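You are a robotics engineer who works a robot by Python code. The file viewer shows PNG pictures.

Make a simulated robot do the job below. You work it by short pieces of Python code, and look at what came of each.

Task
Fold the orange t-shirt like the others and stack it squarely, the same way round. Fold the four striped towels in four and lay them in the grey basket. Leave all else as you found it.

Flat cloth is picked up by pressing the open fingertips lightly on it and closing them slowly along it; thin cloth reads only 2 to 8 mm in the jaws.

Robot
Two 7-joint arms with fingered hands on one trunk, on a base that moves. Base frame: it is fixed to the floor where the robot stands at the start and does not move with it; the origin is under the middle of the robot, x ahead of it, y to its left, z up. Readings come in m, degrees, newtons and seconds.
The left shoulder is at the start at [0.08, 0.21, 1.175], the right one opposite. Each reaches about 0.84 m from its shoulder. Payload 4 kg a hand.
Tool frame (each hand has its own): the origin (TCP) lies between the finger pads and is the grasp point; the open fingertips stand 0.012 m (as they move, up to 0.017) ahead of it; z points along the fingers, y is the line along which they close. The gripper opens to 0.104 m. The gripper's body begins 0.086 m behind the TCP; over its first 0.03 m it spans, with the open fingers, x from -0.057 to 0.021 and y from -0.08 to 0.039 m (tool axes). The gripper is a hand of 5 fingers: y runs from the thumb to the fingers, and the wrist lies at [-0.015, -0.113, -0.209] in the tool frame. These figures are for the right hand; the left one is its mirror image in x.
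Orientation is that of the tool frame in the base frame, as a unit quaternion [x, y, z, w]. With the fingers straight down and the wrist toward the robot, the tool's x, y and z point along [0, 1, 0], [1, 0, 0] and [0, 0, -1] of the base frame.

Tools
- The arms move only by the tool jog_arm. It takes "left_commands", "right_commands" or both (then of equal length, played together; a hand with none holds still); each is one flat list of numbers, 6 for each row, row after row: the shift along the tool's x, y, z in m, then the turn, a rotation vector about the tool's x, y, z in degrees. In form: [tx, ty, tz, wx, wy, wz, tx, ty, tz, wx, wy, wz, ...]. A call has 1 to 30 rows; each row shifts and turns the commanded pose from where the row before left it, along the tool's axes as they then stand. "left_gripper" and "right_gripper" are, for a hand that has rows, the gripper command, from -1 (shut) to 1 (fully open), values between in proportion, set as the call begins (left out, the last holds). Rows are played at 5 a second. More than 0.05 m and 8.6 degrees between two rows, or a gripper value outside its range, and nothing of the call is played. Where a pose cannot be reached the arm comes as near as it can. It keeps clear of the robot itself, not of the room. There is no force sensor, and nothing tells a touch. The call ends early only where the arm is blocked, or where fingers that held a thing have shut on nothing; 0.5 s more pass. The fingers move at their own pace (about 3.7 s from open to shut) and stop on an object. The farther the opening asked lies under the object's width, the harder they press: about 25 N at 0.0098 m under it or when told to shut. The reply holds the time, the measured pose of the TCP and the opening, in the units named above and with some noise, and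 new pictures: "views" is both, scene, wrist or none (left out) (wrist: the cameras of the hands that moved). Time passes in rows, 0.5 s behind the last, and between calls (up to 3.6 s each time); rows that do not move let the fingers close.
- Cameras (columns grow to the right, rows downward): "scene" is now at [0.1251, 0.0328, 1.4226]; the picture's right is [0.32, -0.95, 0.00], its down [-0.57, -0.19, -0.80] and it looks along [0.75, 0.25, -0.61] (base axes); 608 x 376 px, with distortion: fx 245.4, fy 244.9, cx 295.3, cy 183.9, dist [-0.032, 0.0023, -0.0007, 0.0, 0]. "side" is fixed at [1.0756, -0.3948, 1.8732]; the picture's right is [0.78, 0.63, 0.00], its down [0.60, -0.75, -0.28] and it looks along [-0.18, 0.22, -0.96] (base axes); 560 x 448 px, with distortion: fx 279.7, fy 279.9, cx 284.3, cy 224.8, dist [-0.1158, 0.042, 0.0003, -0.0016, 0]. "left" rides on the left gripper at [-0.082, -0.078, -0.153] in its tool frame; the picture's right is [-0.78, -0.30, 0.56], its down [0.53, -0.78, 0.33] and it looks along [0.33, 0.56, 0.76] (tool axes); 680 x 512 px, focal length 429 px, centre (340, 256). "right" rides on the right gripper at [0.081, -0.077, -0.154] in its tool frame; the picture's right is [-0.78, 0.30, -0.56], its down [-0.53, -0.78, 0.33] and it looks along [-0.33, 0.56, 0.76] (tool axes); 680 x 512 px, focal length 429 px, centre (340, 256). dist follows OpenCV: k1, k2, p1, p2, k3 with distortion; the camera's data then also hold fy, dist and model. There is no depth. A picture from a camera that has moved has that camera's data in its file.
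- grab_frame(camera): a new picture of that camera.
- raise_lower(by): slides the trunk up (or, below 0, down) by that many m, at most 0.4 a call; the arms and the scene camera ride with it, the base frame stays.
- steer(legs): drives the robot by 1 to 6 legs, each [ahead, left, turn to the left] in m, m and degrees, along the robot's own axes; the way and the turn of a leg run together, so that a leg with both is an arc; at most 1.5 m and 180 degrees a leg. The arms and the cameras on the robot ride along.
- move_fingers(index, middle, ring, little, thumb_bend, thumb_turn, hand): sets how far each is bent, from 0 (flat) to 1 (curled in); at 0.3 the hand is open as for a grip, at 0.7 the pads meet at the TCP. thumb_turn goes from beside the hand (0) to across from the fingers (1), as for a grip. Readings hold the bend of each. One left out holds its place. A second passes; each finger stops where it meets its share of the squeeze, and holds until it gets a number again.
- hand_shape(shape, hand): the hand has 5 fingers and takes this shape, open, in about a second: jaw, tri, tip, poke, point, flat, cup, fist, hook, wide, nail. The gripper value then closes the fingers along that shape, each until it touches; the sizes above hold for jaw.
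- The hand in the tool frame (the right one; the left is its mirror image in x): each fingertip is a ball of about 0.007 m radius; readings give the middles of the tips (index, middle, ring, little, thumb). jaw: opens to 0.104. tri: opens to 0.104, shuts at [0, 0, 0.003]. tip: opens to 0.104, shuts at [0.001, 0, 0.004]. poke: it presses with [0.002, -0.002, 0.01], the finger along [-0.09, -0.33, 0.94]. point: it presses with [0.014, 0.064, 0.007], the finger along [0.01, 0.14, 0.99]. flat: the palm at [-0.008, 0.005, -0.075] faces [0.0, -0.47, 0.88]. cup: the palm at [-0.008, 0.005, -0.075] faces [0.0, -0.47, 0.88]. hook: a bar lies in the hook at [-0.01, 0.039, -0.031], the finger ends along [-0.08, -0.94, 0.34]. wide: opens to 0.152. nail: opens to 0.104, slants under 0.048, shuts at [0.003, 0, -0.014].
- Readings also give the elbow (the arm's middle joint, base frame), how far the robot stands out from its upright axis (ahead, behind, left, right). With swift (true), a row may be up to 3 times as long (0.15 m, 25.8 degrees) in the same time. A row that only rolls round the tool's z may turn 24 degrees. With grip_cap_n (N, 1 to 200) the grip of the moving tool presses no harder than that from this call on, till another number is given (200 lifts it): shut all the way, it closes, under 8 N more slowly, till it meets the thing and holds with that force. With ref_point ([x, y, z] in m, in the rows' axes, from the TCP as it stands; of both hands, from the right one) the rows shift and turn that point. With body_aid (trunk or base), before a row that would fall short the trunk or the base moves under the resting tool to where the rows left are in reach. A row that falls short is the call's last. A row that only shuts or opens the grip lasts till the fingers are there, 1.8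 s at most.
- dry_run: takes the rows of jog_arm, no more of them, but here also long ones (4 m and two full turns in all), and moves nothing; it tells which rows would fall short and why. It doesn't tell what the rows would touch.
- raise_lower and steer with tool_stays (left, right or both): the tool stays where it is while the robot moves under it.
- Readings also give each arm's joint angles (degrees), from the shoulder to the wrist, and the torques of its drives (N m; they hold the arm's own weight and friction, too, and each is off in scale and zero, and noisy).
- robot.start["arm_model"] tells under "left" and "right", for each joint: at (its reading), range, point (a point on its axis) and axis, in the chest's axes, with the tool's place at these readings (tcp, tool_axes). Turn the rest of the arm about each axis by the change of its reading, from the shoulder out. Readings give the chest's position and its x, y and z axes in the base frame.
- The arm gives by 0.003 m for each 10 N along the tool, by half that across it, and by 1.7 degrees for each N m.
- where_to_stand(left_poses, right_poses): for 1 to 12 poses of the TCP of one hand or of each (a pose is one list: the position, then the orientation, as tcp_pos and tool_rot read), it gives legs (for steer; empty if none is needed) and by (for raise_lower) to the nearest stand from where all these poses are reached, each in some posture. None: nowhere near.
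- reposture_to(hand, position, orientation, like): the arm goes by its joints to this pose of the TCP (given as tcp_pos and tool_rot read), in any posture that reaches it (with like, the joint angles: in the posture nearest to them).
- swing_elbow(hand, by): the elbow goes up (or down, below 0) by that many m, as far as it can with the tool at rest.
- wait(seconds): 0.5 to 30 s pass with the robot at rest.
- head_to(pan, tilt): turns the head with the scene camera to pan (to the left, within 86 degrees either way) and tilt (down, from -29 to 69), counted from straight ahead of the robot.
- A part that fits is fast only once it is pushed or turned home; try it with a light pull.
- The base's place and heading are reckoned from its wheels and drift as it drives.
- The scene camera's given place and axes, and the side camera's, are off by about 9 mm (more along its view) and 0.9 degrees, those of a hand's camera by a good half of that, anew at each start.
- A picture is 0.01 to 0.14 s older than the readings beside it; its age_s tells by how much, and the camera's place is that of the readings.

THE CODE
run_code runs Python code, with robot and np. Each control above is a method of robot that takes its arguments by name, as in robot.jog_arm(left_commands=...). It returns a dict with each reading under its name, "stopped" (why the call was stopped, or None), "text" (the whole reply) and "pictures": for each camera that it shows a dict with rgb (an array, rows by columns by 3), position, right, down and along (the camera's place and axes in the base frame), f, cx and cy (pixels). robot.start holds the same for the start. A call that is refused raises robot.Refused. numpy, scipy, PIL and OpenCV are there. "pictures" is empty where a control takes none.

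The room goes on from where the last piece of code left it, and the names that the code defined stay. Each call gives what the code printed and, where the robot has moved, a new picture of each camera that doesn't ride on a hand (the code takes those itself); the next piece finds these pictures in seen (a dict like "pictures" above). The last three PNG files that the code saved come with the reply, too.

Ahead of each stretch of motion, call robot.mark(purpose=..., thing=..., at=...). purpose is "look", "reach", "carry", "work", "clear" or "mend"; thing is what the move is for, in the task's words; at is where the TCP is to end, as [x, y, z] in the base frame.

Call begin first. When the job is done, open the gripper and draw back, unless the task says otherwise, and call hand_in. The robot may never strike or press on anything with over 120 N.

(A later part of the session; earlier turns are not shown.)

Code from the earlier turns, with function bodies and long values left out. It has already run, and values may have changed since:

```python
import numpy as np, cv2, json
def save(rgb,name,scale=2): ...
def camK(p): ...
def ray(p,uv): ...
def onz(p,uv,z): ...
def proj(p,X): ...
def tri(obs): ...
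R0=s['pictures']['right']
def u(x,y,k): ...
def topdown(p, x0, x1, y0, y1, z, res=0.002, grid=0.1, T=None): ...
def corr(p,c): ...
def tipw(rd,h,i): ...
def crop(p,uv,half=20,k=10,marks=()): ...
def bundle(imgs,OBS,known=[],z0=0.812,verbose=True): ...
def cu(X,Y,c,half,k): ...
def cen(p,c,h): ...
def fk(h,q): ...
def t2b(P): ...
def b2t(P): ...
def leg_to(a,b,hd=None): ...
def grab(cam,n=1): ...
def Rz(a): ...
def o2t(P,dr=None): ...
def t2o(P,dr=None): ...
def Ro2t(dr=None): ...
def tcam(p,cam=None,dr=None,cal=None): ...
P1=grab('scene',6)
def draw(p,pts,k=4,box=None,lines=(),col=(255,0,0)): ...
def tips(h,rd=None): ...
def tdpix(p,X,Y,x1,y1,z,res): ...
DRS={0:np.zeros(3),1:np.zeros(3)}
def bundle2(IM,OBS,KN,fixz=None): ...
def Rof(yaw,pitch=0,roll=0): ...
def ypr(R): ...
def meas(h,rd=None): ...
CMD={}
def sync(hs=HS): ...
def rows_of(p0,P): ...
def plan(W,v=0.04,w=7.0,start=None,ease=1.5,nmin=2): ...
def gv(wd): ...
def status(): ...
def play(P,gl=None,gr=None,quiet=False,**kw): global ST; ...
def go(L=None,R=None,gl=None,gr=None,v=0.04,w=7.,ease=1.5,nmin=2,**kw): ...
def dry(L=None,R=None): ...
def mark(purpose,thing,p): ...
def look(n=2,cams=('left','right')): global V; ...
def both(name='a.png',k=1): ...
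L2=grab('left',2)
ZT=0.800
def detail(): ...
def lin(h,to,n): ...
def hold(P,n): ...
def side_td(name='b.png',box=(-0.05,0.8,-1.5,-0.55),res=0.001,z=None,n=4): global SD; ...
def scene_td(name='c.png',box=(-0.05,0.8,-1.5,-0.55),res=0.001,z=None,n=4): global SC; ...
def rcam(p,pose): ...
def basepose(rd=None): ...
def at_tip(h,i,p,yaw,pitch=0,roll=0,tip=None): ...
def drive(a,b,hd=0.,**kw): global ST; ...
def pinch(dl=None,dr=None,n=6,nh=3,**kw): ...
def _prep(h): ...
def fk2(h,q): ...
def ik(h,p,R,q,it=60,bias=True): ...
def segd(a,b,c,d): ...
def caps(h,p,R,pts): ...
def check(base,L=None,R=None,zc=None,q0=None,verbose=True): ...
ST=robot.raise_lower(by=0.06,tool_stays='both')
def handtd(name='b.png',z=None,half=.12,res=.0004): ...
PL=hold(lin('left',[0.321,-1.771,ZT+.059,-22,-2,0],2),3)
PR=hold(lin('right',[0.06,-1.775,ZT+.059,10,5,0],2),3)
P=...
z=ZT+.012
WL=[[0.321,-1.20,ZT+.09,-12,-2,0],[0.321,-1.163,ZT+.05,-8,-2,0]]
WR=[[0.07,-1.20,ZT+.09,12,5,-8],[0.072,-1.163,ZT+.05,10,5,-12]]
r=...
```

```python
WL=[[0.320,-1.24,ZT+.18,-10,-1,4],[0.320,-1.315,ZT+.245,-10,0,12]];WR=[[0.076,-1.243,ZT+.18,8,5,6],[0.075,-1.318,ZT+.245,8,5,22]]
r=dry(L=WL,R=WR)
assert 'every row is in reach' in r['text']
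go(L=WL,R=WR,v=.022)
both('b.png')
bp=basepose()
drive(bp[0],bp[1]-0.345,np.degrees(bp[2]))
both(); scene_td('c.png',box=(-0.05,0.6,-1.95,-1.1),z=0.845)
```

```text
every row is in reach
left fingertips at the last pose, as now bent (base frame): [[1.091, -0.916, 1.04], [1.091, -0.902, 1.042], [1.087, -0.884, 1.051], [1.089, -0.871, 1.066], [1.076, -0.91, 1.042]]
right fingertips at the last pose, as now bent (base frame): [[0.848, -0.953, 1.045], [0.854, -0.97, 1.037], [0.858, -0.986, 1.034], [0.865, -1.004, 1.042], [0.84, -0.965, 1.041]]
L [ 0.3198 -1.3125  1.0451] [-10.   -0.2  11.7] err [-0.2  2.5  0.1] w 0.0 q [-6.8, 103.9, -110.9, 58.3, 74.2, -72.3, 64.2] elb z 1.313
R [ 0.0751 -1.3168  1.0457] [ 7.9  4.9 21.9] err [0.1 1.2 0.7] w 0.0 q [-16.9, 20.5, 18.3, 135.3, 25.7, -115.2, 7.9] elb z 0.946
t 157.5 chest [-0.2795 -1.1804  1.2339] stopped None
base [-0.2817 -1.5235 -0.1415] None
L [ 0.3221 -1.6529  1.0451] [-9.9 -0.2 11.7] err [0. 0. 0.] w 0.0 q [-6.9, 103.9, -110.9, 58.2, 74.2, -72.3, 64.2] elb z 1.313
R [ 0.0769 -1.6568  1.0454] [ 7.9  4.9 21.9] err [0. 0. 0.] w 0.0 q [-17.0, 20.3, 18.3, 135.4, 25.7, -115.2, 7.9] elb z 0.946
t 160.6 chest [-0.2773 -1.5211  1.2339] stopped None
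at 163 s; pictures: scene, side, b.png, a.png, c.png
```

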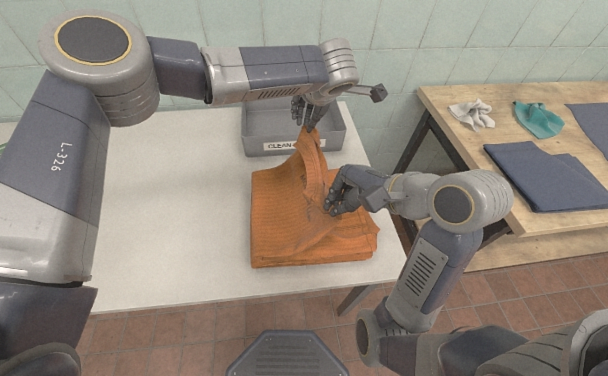

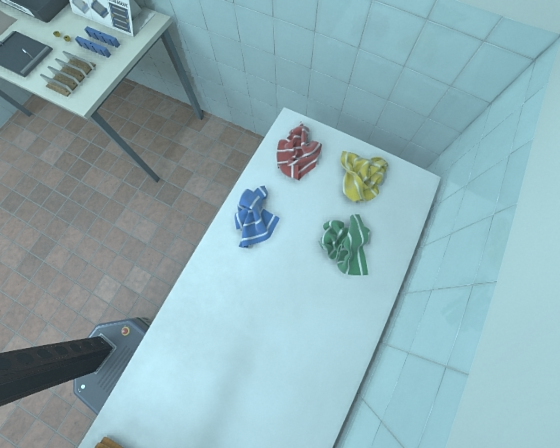

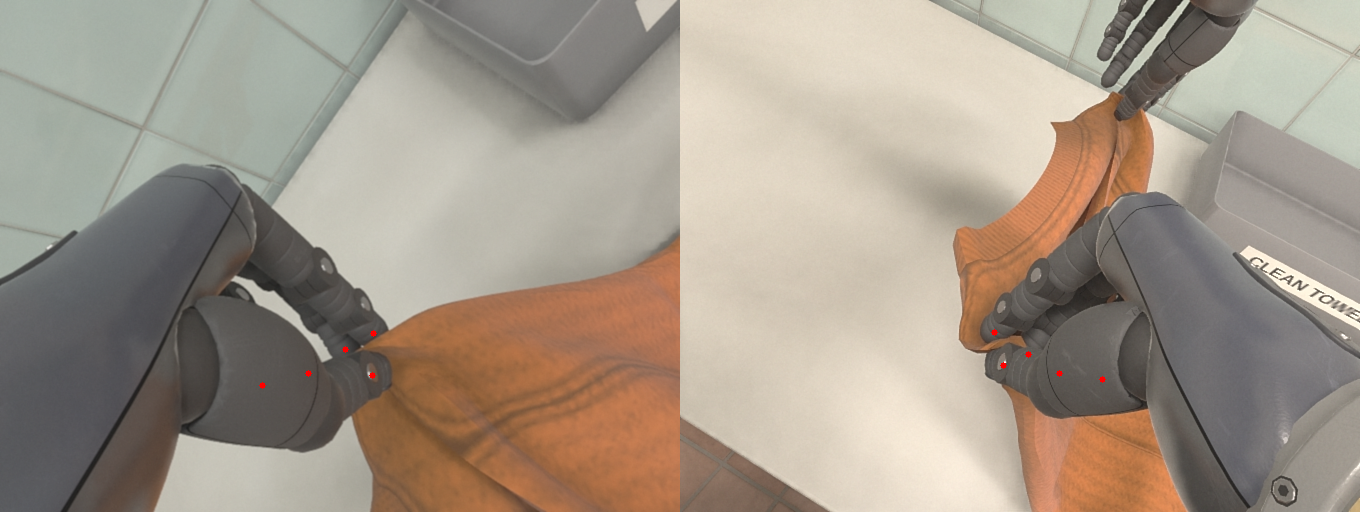

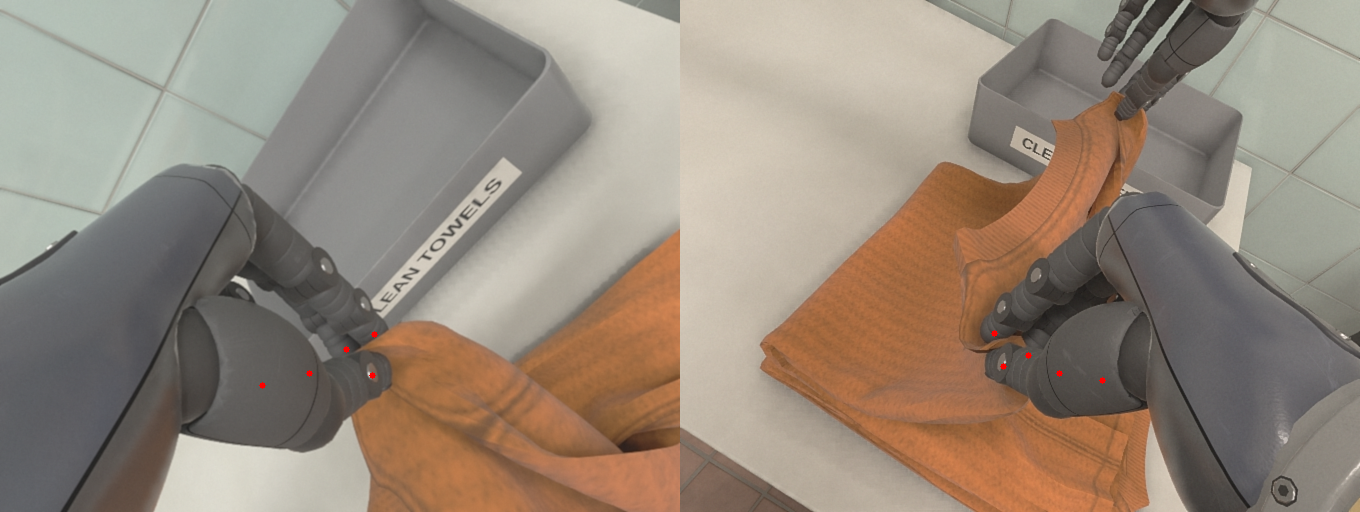

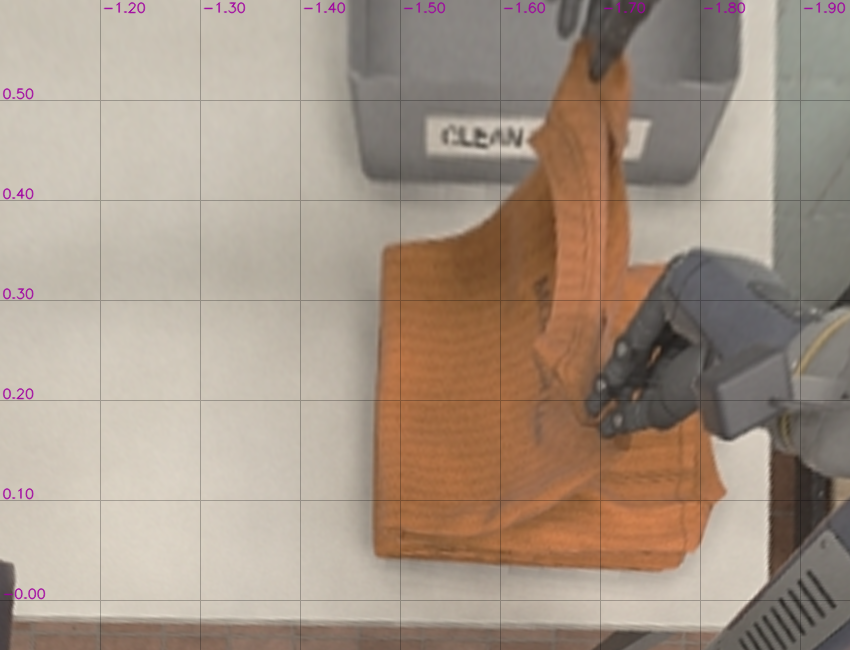

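```python
print('leg foot',onz(SC,(339,314),0.0),'wood table corner',tri([(SC,(517,233)),(tcam(P1,dr=DRS[1]),u(1062,432,2.5))]))
z=ZT
for base in [(-.28,-1.62,-10),(-.29,-1.68,-15),(-.30,-1.72,-10),(-.28,-1.68,0)]:
    print(base); check(base,[CMD['left'],[.32,-1.72,z+.18,-10,0,35],[.32,-1.775,z+.075,-10,0,52]],[CMD['right'],[.074,-1.72,z+.18,8,3,45],[.072,-1.775,z+.075,5,0,65]])
```

```text
leg foot [ 0.0259 -1.8313  0.    ] wood table corner (array([ 0.0361, -2.1675,  0.884 ]), [0.0046, 0.0046])
(-0.28, -1.62, -10)
0 l err 0.000 lim j6  22 d 0.44 elbz 1.17 body 0.33 | r err 0.000 lim j6  11 d 0.22 elbz 0.95 body 0.11 | gap 0.094
1 l err 0.000 lim j6  17 d 0.53 elbz 1.09 body 0.35 | r err 0.000 lim j4  25 d 0.25 elbz 0.93 body 0.19 | gap 0.051
2 l err 0.229 lim j4   0 d 0.60 elbz 1.15 body 0.32 | r err 0.000 lim j6  29 d 0.38 elbz 0.94 body 0.29 | gap 0.053
(-0.29, -1.68, -15)
0 l err 0.000 lim j6  24 d 0.40 elbz 1.17 body 0.32 | r err 0.000 lim j6  15 d 0.27 elbz 0.97 body 0.12 | gap 0.093
1 l err 0.000 lim j6  13 d 0.47 elbz 1.09 body 0.35 | r err 0.000 lim j4  29 d 0.28 elbz 0.93 body 0.20 | gap 0.057
2 l err 0.000 lim j4  23 d 0.58 elbz 1.06 body 0.42 | r err 0.000 lim j6  42 d 0.38 elbz 0.94 body 0.30 | gap 0.047
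(-0.3, -1.72, -10)
0 l err 0.000 lim j6  26 d 0.42 elbz 1.16 body 0.33 | r err 0.000 lim j6  15 d 0.28 elbz 0.97 body 0.12 | gap 0.086
1 l err 0.000 lim j6  17 d 0.47 elbz 1.06 body 0.36 | r err 0.000 lim j4  28 d 0.27 elbz 0.93 body 0.19 | gap 0.038
2 l err 0.000 lim j4  25 d 0.57 elbz 1.05 body 0.41 | r err 0.000 lim j6  50 d 0.37 elbz 0.94 body 0.29 | gap 0.042
(-0.28, -1.68, 0)
0 l err 0.000 lim j6  25 d 0.45 elbz 1.15 body 0.33 | r err 0.000 lim j6   8 d 0.21 elbz 0.95 body 0.09 | gap 0.086
1 l err 0.000 lim j6  22 d 0.52 elbz 1.08 body 0.33 | r err 0.000 lim j4  17 d 0.22 elbz 0.94 body 0.15 | gap 0.039
2 l err 0.275 lim j4   0 d 0.60 elbz 1.16 body 0.29 | r err 0.000 lim j6  44 d 0.35 elbz 0.95 body 0.26 | gap 0.056
at 163 s; pictures: none, as the robot has not moved
```

```python
drive(-0.305,-1.705,-14,tool_stays='both')
WL=[[.322,-1.715,ZT+.185,-10,0,32],[.323,-1.758,ZT+.105,-10,0,48]];WR=[[.076,-1.718,ZT+.185,7,3,45],[.074,-1.761,ZT+.105,5,0,62]]
r=dry(L=WL+[[.323,-1.775,ZT+.075,-10,0,48]],R=WR+[[.074,-1.778,ZT+.075,5,0,62]])
if 'every row is in reach' in r['text']:
    go(L=WL,R=WR,v=.016,w=5)
both(); scene_td('c.png',box=(-0.05,0.5,-1.95,-1.35),z=0.852,res=.0006)
```

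```text
base [-0.2904 -1.6365 -0.2061] None
L [ 0.3225 -1.6494  1.0448] [-10.1  -0.4  11.5] err [0. 0. 0.] w 0.0 q [19.5, 109.7, -110.1, 80.5, 73.7, -66.2, 65.9] elb z 1.342
R [ 0.0778 -1.6532  1.0453] [ 7.7  4.7 21.9] err [0. 0. 0.] w 0.0 q [-36.2, 24.4, 1.4, 126.4, 6.0, -104.5, 25.9] elb z 0.953
t 166.7 chest [-0.2888 -1.6326  1.2342] stopped None
left hand would fall short: row 3 (row 3: joint 4 at its end (1 is at the shoulder); short by 0.022 m and 0.0 degrees; the last pose is in reach with the trunk moved by -0.15 m; with body_aid the robot looks for a place from which the rows are in reach)
left fingertips at the last pose, as now bent (base frame): [[1.187, -1.364, 0.868], [1.187, -1.354, 0.877], [1.183, -1.345, 0.895], [1.185, -1.343, 0.915], [1.172, -1.361, 0.873]]
right fingertips at the last pose, as now bent (base frame): [[0.941, -1.407, 0.88], [0.942, -1.416, 0.862], [0.944, -1.427, 0.85], [0.951, -1.445, 0.843], [0.931, -1.415, 0.872]]
at 167 s; pictures: scene, side, a.png, c.png
```

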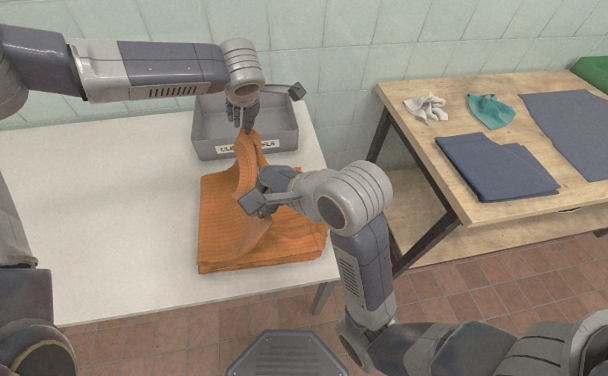

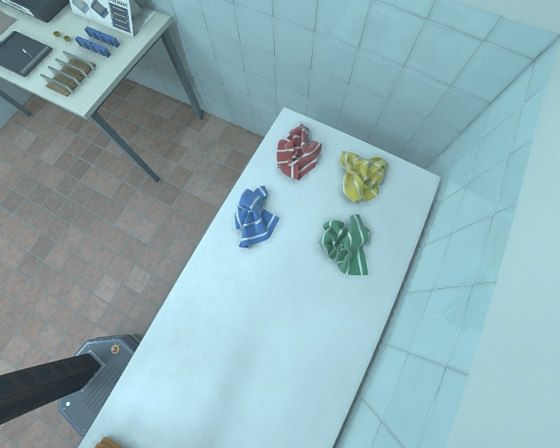

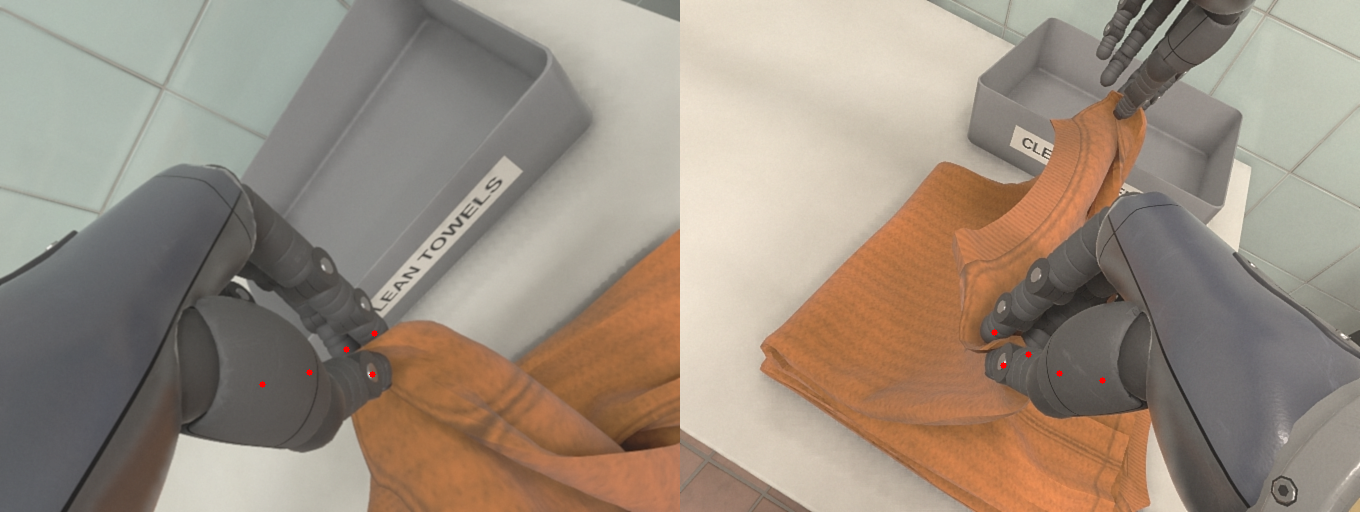

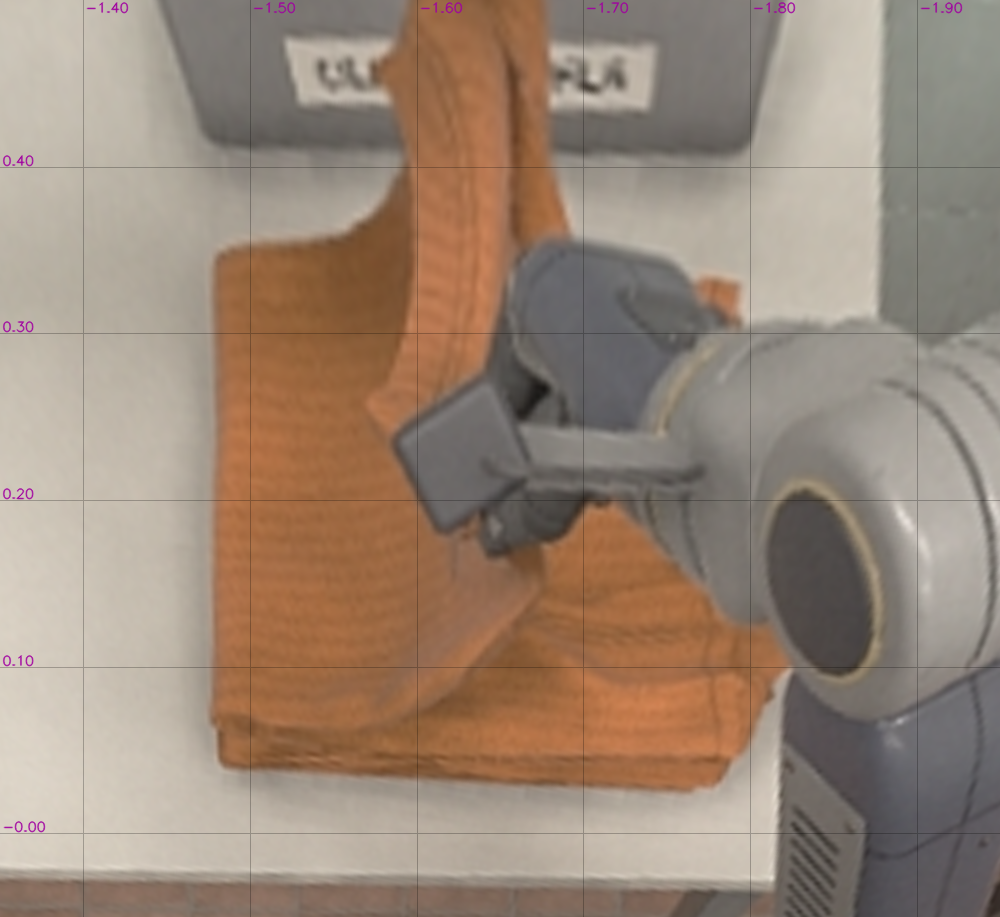

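```python
print([l for l in ST['text'].split('\n') if not l.startswith(('left_','right_'))])
WL=[[.322,-1.712,ZT+.185,-14,0,28],[.323,-1.755,ZT+.11,-17,0,40]];WR=[[.076,-1.715,ZT+.185,7,3,40],[.074,-1.758,ZT+.11,5,0,52]]
r=dry(L=WL+[[.323,-1.775,ZT+.078,-17,0,40]],R=WR+[[.074,-1.778,ZT+.08,5,0,52]])
if 'every row is in reach' in r['text']:
    go(L=WL,R=WR,v=.016,w=5)
    both(); scene_td('c.png',box=(-0.05,0.5,-1.95,-1.35),z=0.852,res=.0006)
```

```text
['clock: 166.7', 'trunk travel left (down, up): [-0.609, 0.231]', 'robot x, y, heading: [0.5547, -1.3494, -0.3]', 'stands out: [0.65, 0.27, 0.4, 0.3]', 'chest position: [0.5555, -1.3452, 1.2342]', 'chest axes: [[1.0, -0.0027, -0.0028], [0.0027, 1.0, -0.0005], [0.0028, 0.0005, 1.0]]', 'head pan, tilt: [0.1, 52.0]', 'cut short: leg 1']
every row is in reach
left fingertips at the last pose, as now bent (base frame): [[1.186, -1.365, 0.871], [1.188, -1.354, 0.879], [1.185, -1.342, 0.895], [1.188, -1.338, 0.915], [1.172, -1.36, 0.876]]
right fingertips at the last pose, as now bent (base frame): [[0.941, -1.407, 0.884], [0.943, -1.418, 0.867], [0.945, -1.431, 0.857], [0.953, -1.45, 0.854], [0.931, -1.415, 0.877]]
L [ 0.3228 -1.7551  0.9102] [-16.9   0.2  40. ] err [-0.2 -0.1  0.2] w 0.0 q [-19.4, 84.8, -124.1, 41.1, 58.7, -75.9, 57.9] elb z 1.219
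R [ 0.0741 -1.7581  0.9099] [ 5.1 -0.  52.1] err [ 0.1 -0.1 -0.1] w 0.0 q [-16.7, -4.3, 24.1, 107.7, 58.1, -80.0, -3.2] elb z 0.937
t 170.3 chest [-0.2893 -1.634   1.2345] stopped None
at 171 s; pictures: scene, side, a.png, c.png
```

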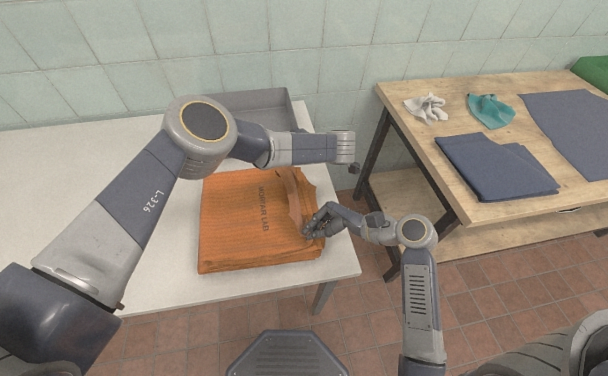

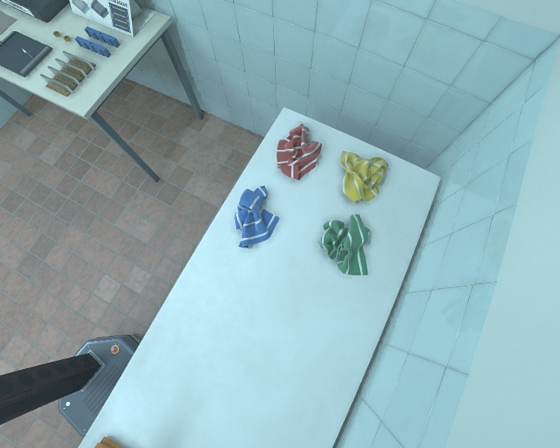

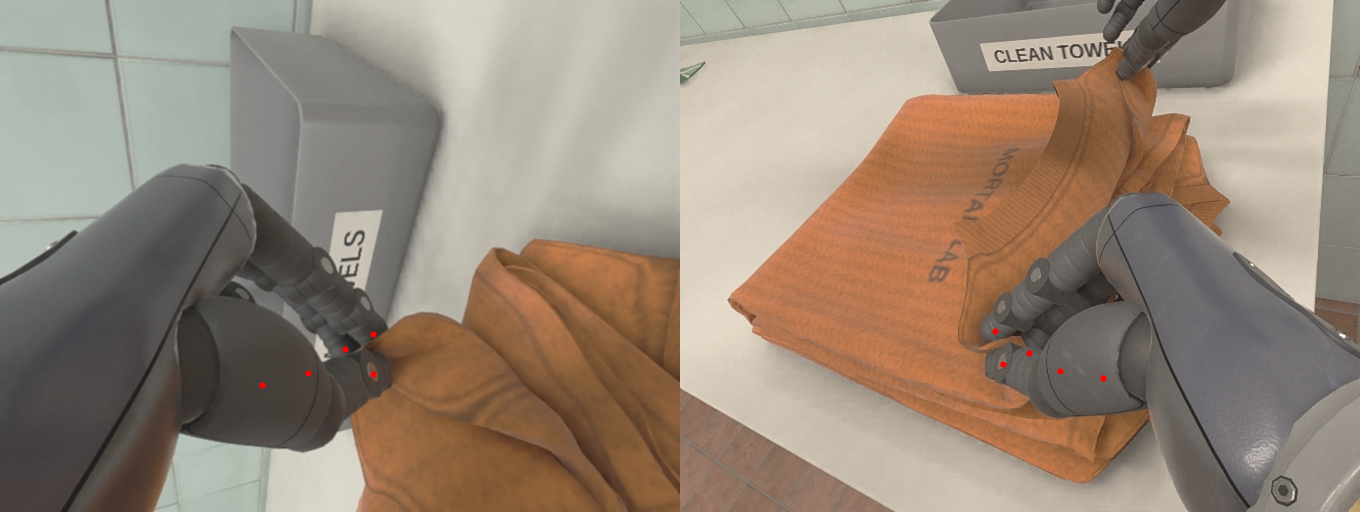

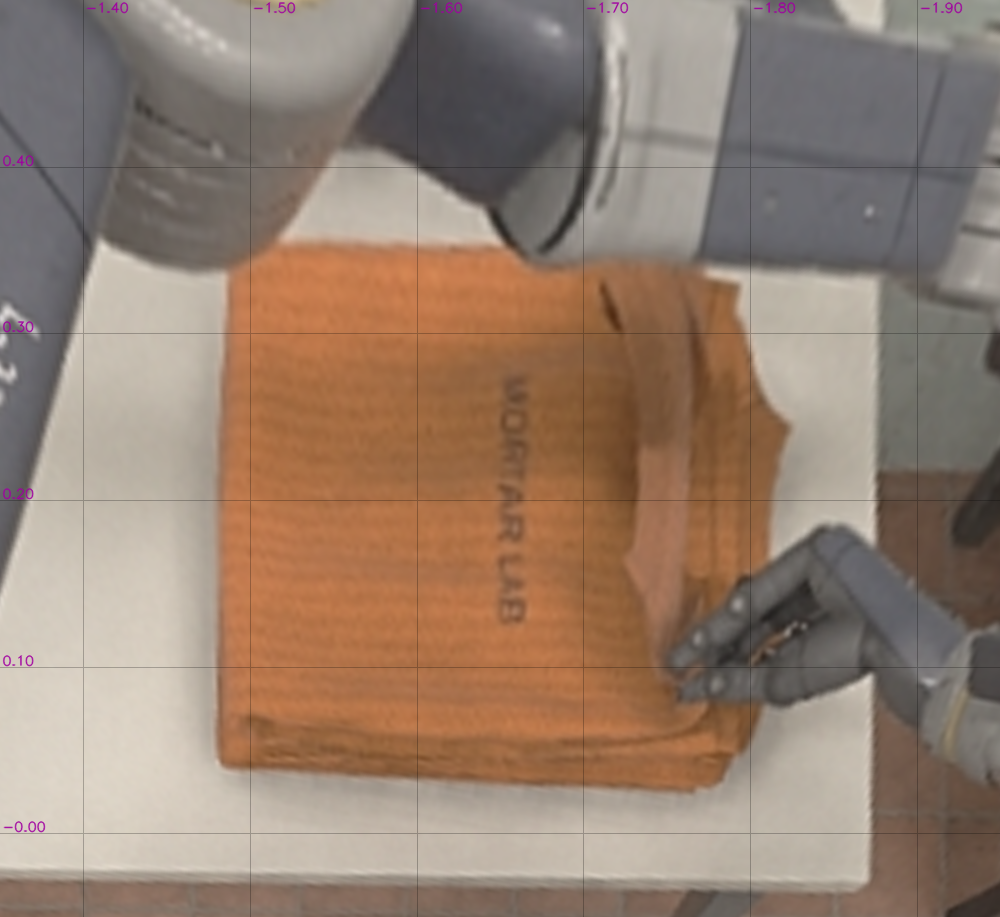

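```python
go(L=[[.317,-1.768,ZT+.079,-17,0,42]],R=[[.069,-1.77,ZT+.081,5,0,53]],v=.008)
both('b.png')
mark("clear","orange t-shirt",[0.317,-1.79,ZT+.13])
PL=hold(CMD['left'][None],3);PR=hold(CMD['right'][None],3)
P=plan({'left':[[.319,-1.783,ZT+.095,-18,0,36],[.32,-1.785,ZT+.14,-20,0,20]],'right':[[.066,-1.795,ZT+.098,5,0,48],[.066,-1.82,ZT+.14,5,0,30]]},v=[.01,.02],start={'left':PL[-1],'right':PR[-1]})
play({'left':np.vstack([PL,P['left']]),'right':np.vstack([PR,P['right']])},gl=.025,gr=.025)
both(); scene_td('c.png',box=(-0.05,0.5,-1.95,-1.35),z=0.852,res=.0006)
```

```text
L [ 0.3172 -1.7689  0.8791] [-16.8   0.3  41.7] err [ 0.2 -0.9  0.1] w 0.0 q [-25.6, 78.7, -123.8, 30.5, 57.6, -74.7, 56.1] elb z 1.187
R [ 0.0693 -1.7705  0.8812] [ 5.2  0.3 53.2] err [ 0.3 -0.5  0.2] w 0.0 q [-15.3, -6.1, 25.3, 102.6, 61.7, -78.5, -10.0] elb z 0.938
t 172.3 chest [-0.2896 -1.6341  1.2345] stopped None
L [ 0.32   -1.7861  0.9401] [-19.9   0.   19.9] err [-0.  -1.1  0.1] w 0.0262 q [-8.3, 91.3, -115.4, 54.0, 62.1, -65.8, 61.5] elb z 1.249
R [ 0.0661 -1.8199  0.9408] [ 4.7 -0.1 30.2] err [0.1 0.1 0.8] w 0.0257 q [-14.6, 3.5, 26.6, 120.5, 38.6, -96.2, -4.4] elb z 0.933
t 178.6 chest [-0.2892 -1.634   1.2332] stopped None
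at 179 s; pictures: scene, side, b.png, a.png, c.png
```

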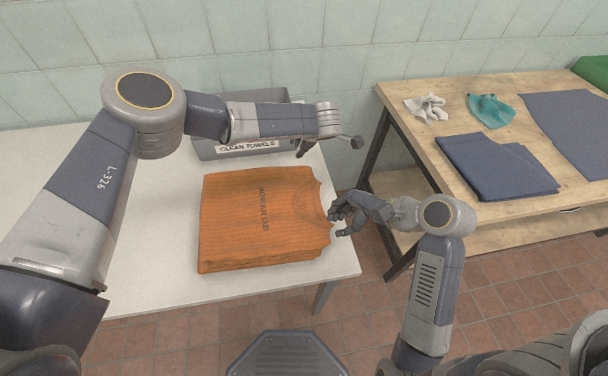

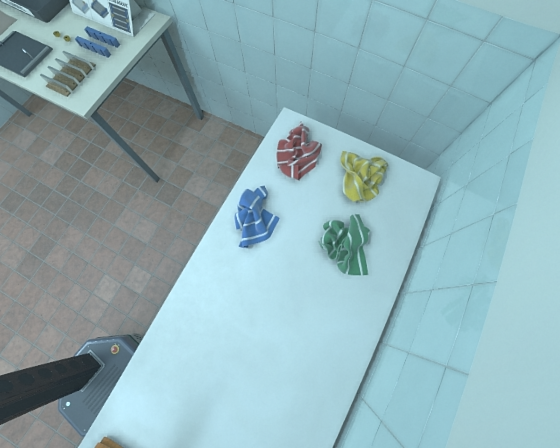

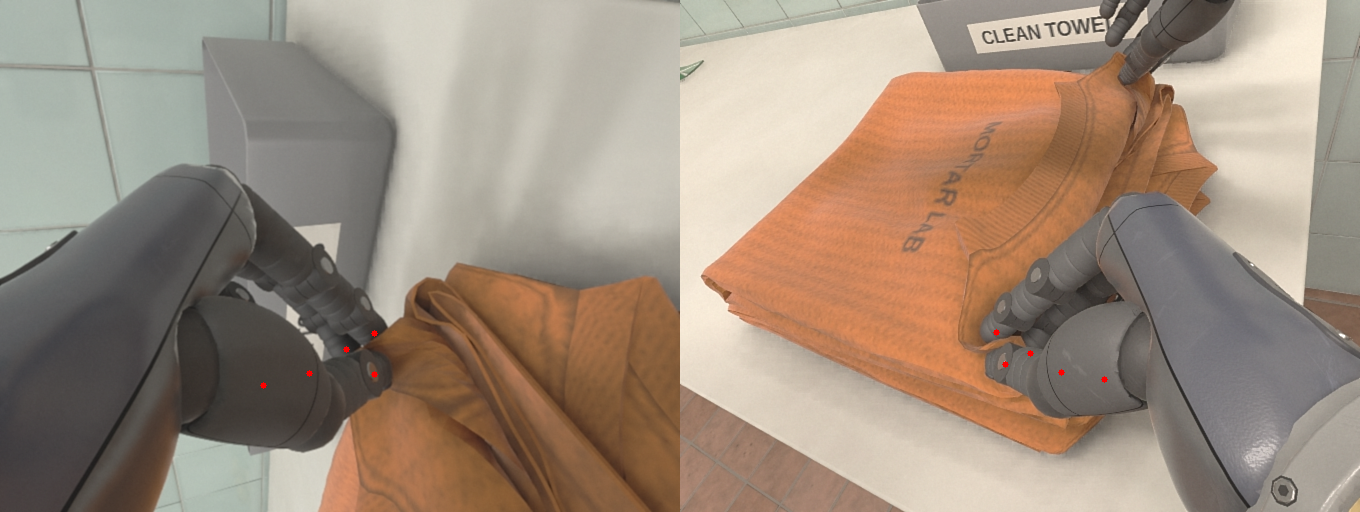

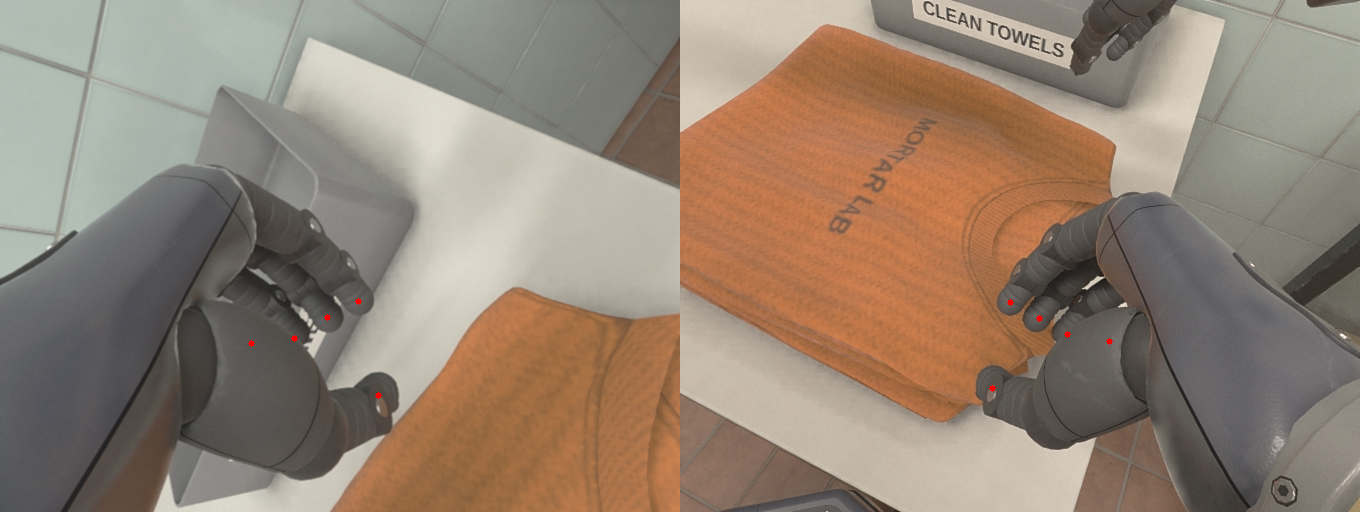

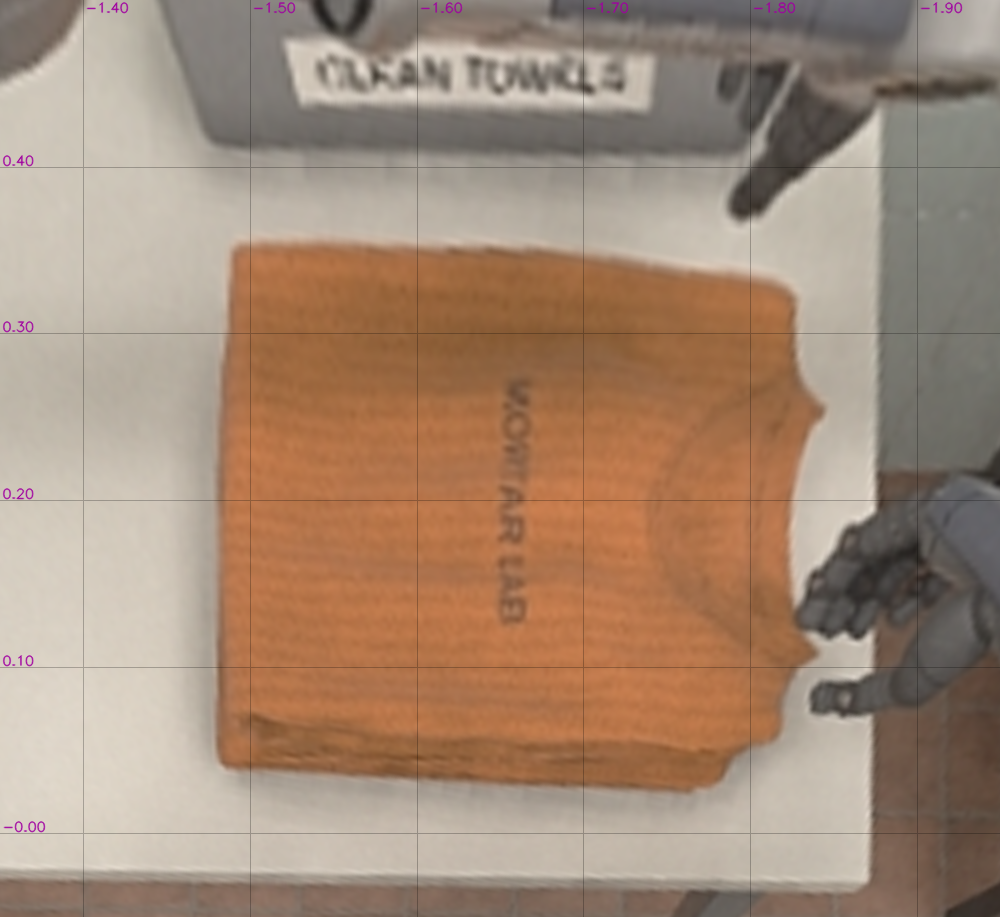

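```python
SD=tcam(grab('side',10))
save(topdown(SD,0.0,0.7,-0.72,0.0,ZT+.012,res=0.0006),'a.png',1)
save(crop(R0,(370,160),110,5),'b.png',1)
save(crop(L2,(40,170),90,5),'c.png',1)
```

```text
at 179 s; pictures: a.png, b.png, c.png
```

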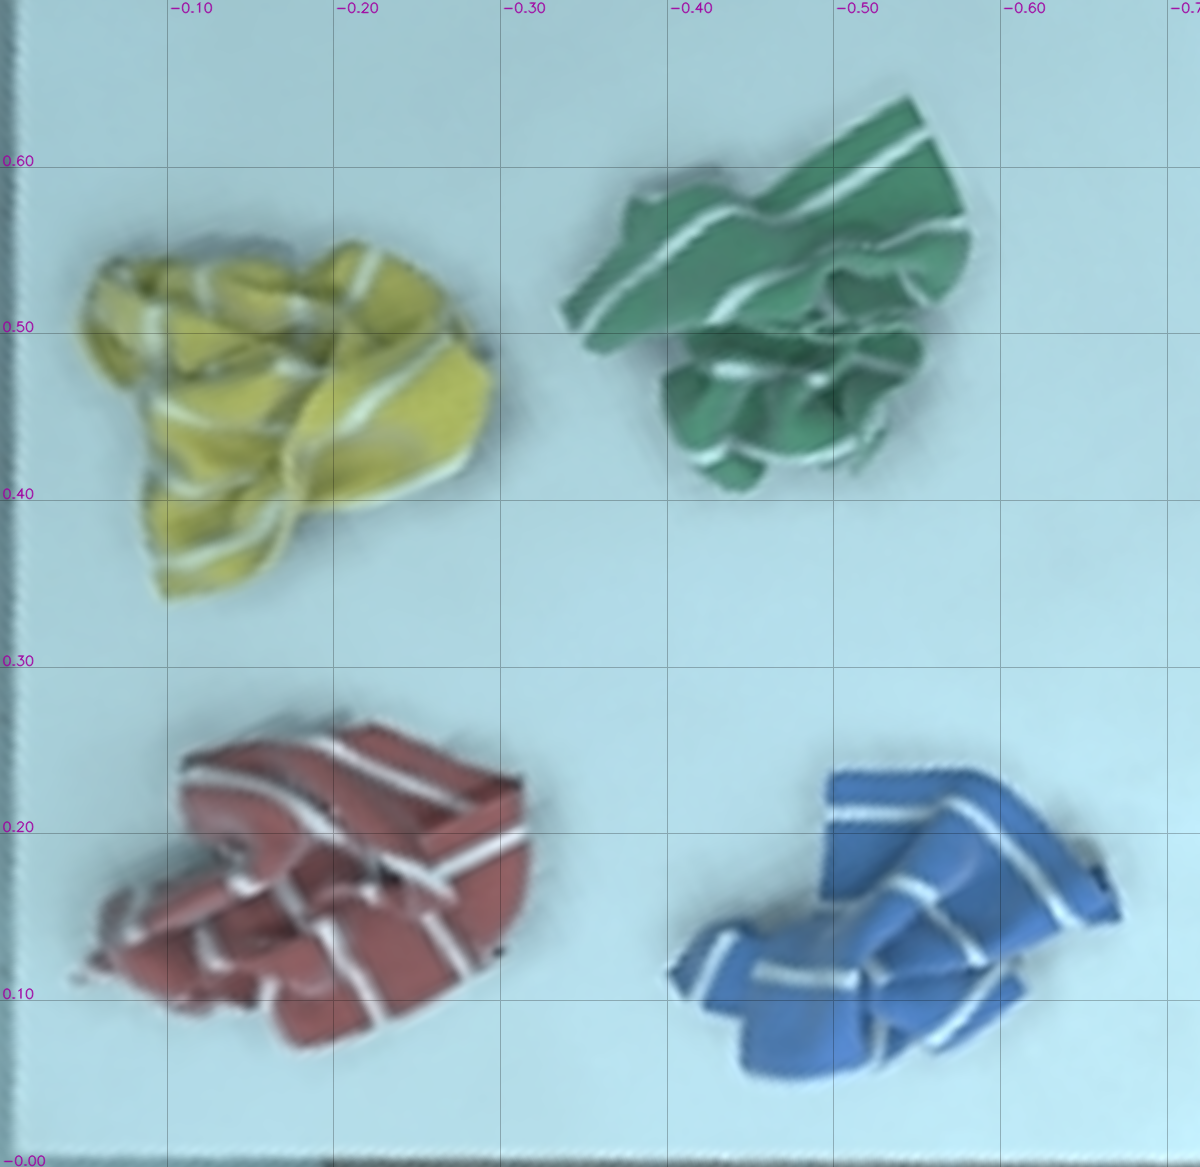

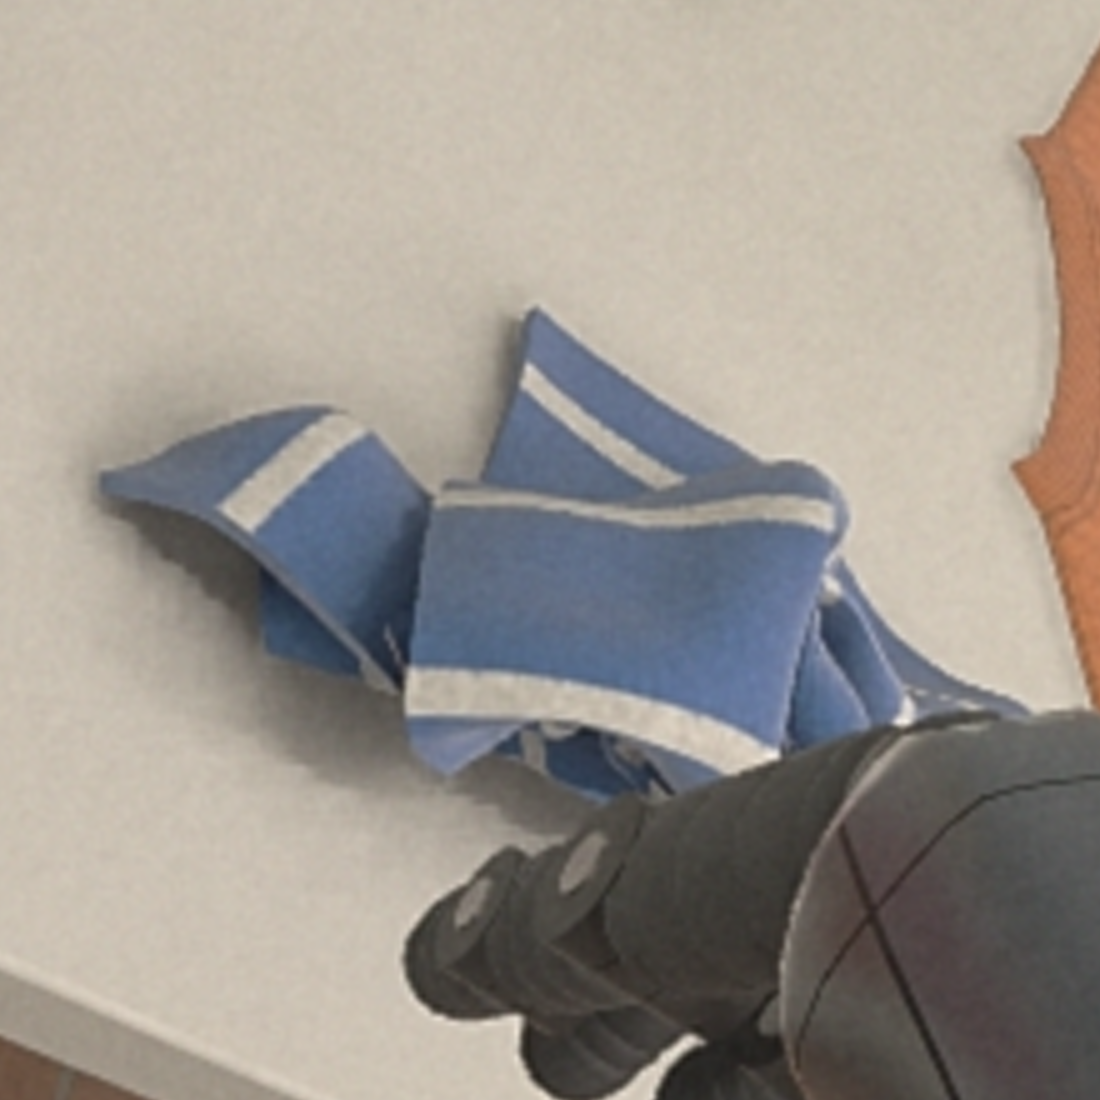

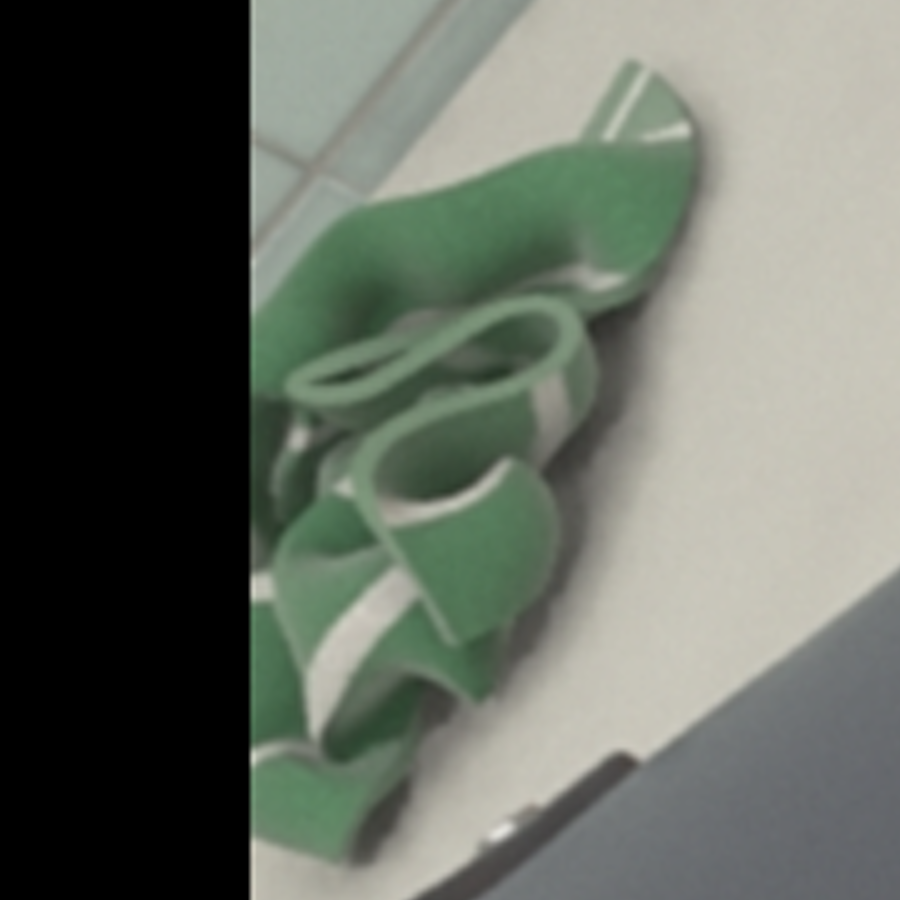

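```python
def rel(x,y,z,yaw=0,pitch=0,roll=0):
    bp=basepose(); p=Rz(bp[2])@np.array([x,y,0])
    return [bp[0]+p[0],bp[1]+p[1],z,np.degrees(bp[2])+yaw,pitch,roll]
WL=[rel(.56,.06,ZT+.18,-8,0,5),rel(.49,.24,ZT+.17,-10,0,0)];WR=[rel(.41,-.13,ZT+.17,15,0,12),rel(.45,-.13,ZT+.17,15,0,0)]
r=dry(L=WL,R=WR)
assert 'every row is in reach' in r['text']
mark("clear","orange t-shirt",WL[-1])
go(L=WL,R=WR,gl=.04,gr=.04,v=.04)
SC=tcam(grab('scene',4)); STACK_DONE=SC
save(crop(SC,(260,200),110,5),'b.png',1)
mark("reach","blue striped towel",[0.22,-0.51,ZT+.012])
drive(-0.30,-0.70,0)
both(); scene_td('c.png',box=(-0.05,0.8,-1.3,0.05),z=ZT+.008)
```

```text
every row is in reach
left fingertips at the last pose, as now bent (base frame): [[1.063, -1.122, 0.966], [1.067, -1.105, 0.966], [1.071, -1.089, 0.97], [1.075, -1.074, 0.982], [1.025, -1.109, 0.967]]
right fingertips at the last pose, as now bent (base frame): [[1.022, -1.471, 0.967], [1.026, -1.487, 0.967], [1.03, -1.503, 0.971], [1.036, -1.518, 0.983], [0.985, -1.487, 0.967]]
L [ 0.2383 -1.5028  0.9698] [-21.8   0.3  -0.1] err [-0.  -0.9 -0.2] w 0.0395 q [63.3, 97.8, -108.3, 110.1, 60.1, -42.6, 53.2] elb z 1.281
R [ 0.1237 -1.856   0.9704] [3.3 0.1 0.2] err [ 0.2 -0.2  0.4] w 0.0395 q [-19.1, 19.5, 14.4, 118.8, 2.0, -101.0, -9.9] elb z 0.945
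t 181.9 chest [-0.2893 -1.6322  1.2346] stopped None
base [-0.305  -0.7287  0.0068] None
L [ 0.1843 -0.4889  0.9698] [-9.7  0.4 -0.2] err [0. 0. 0.] w 0.0395 q [63.1, 97.8, -108.3, 110.1, 60.0, -42.7, 53.4] elb z 1.281
R [ 0.1457 -0.8585  0.9707] [15.3  0.1 -0.1] err [0. 0. 0.] w 0.0395 q [-19.0, 19.4, 14.4, 118.9, 2.0, -101.1, -10.0] elb z 0.945
t 186.8 chest [-0.3047 -0.7246  1.2346] stopped None
at 187 s; pictures: scene, side, b.png, a.png, c.png
```

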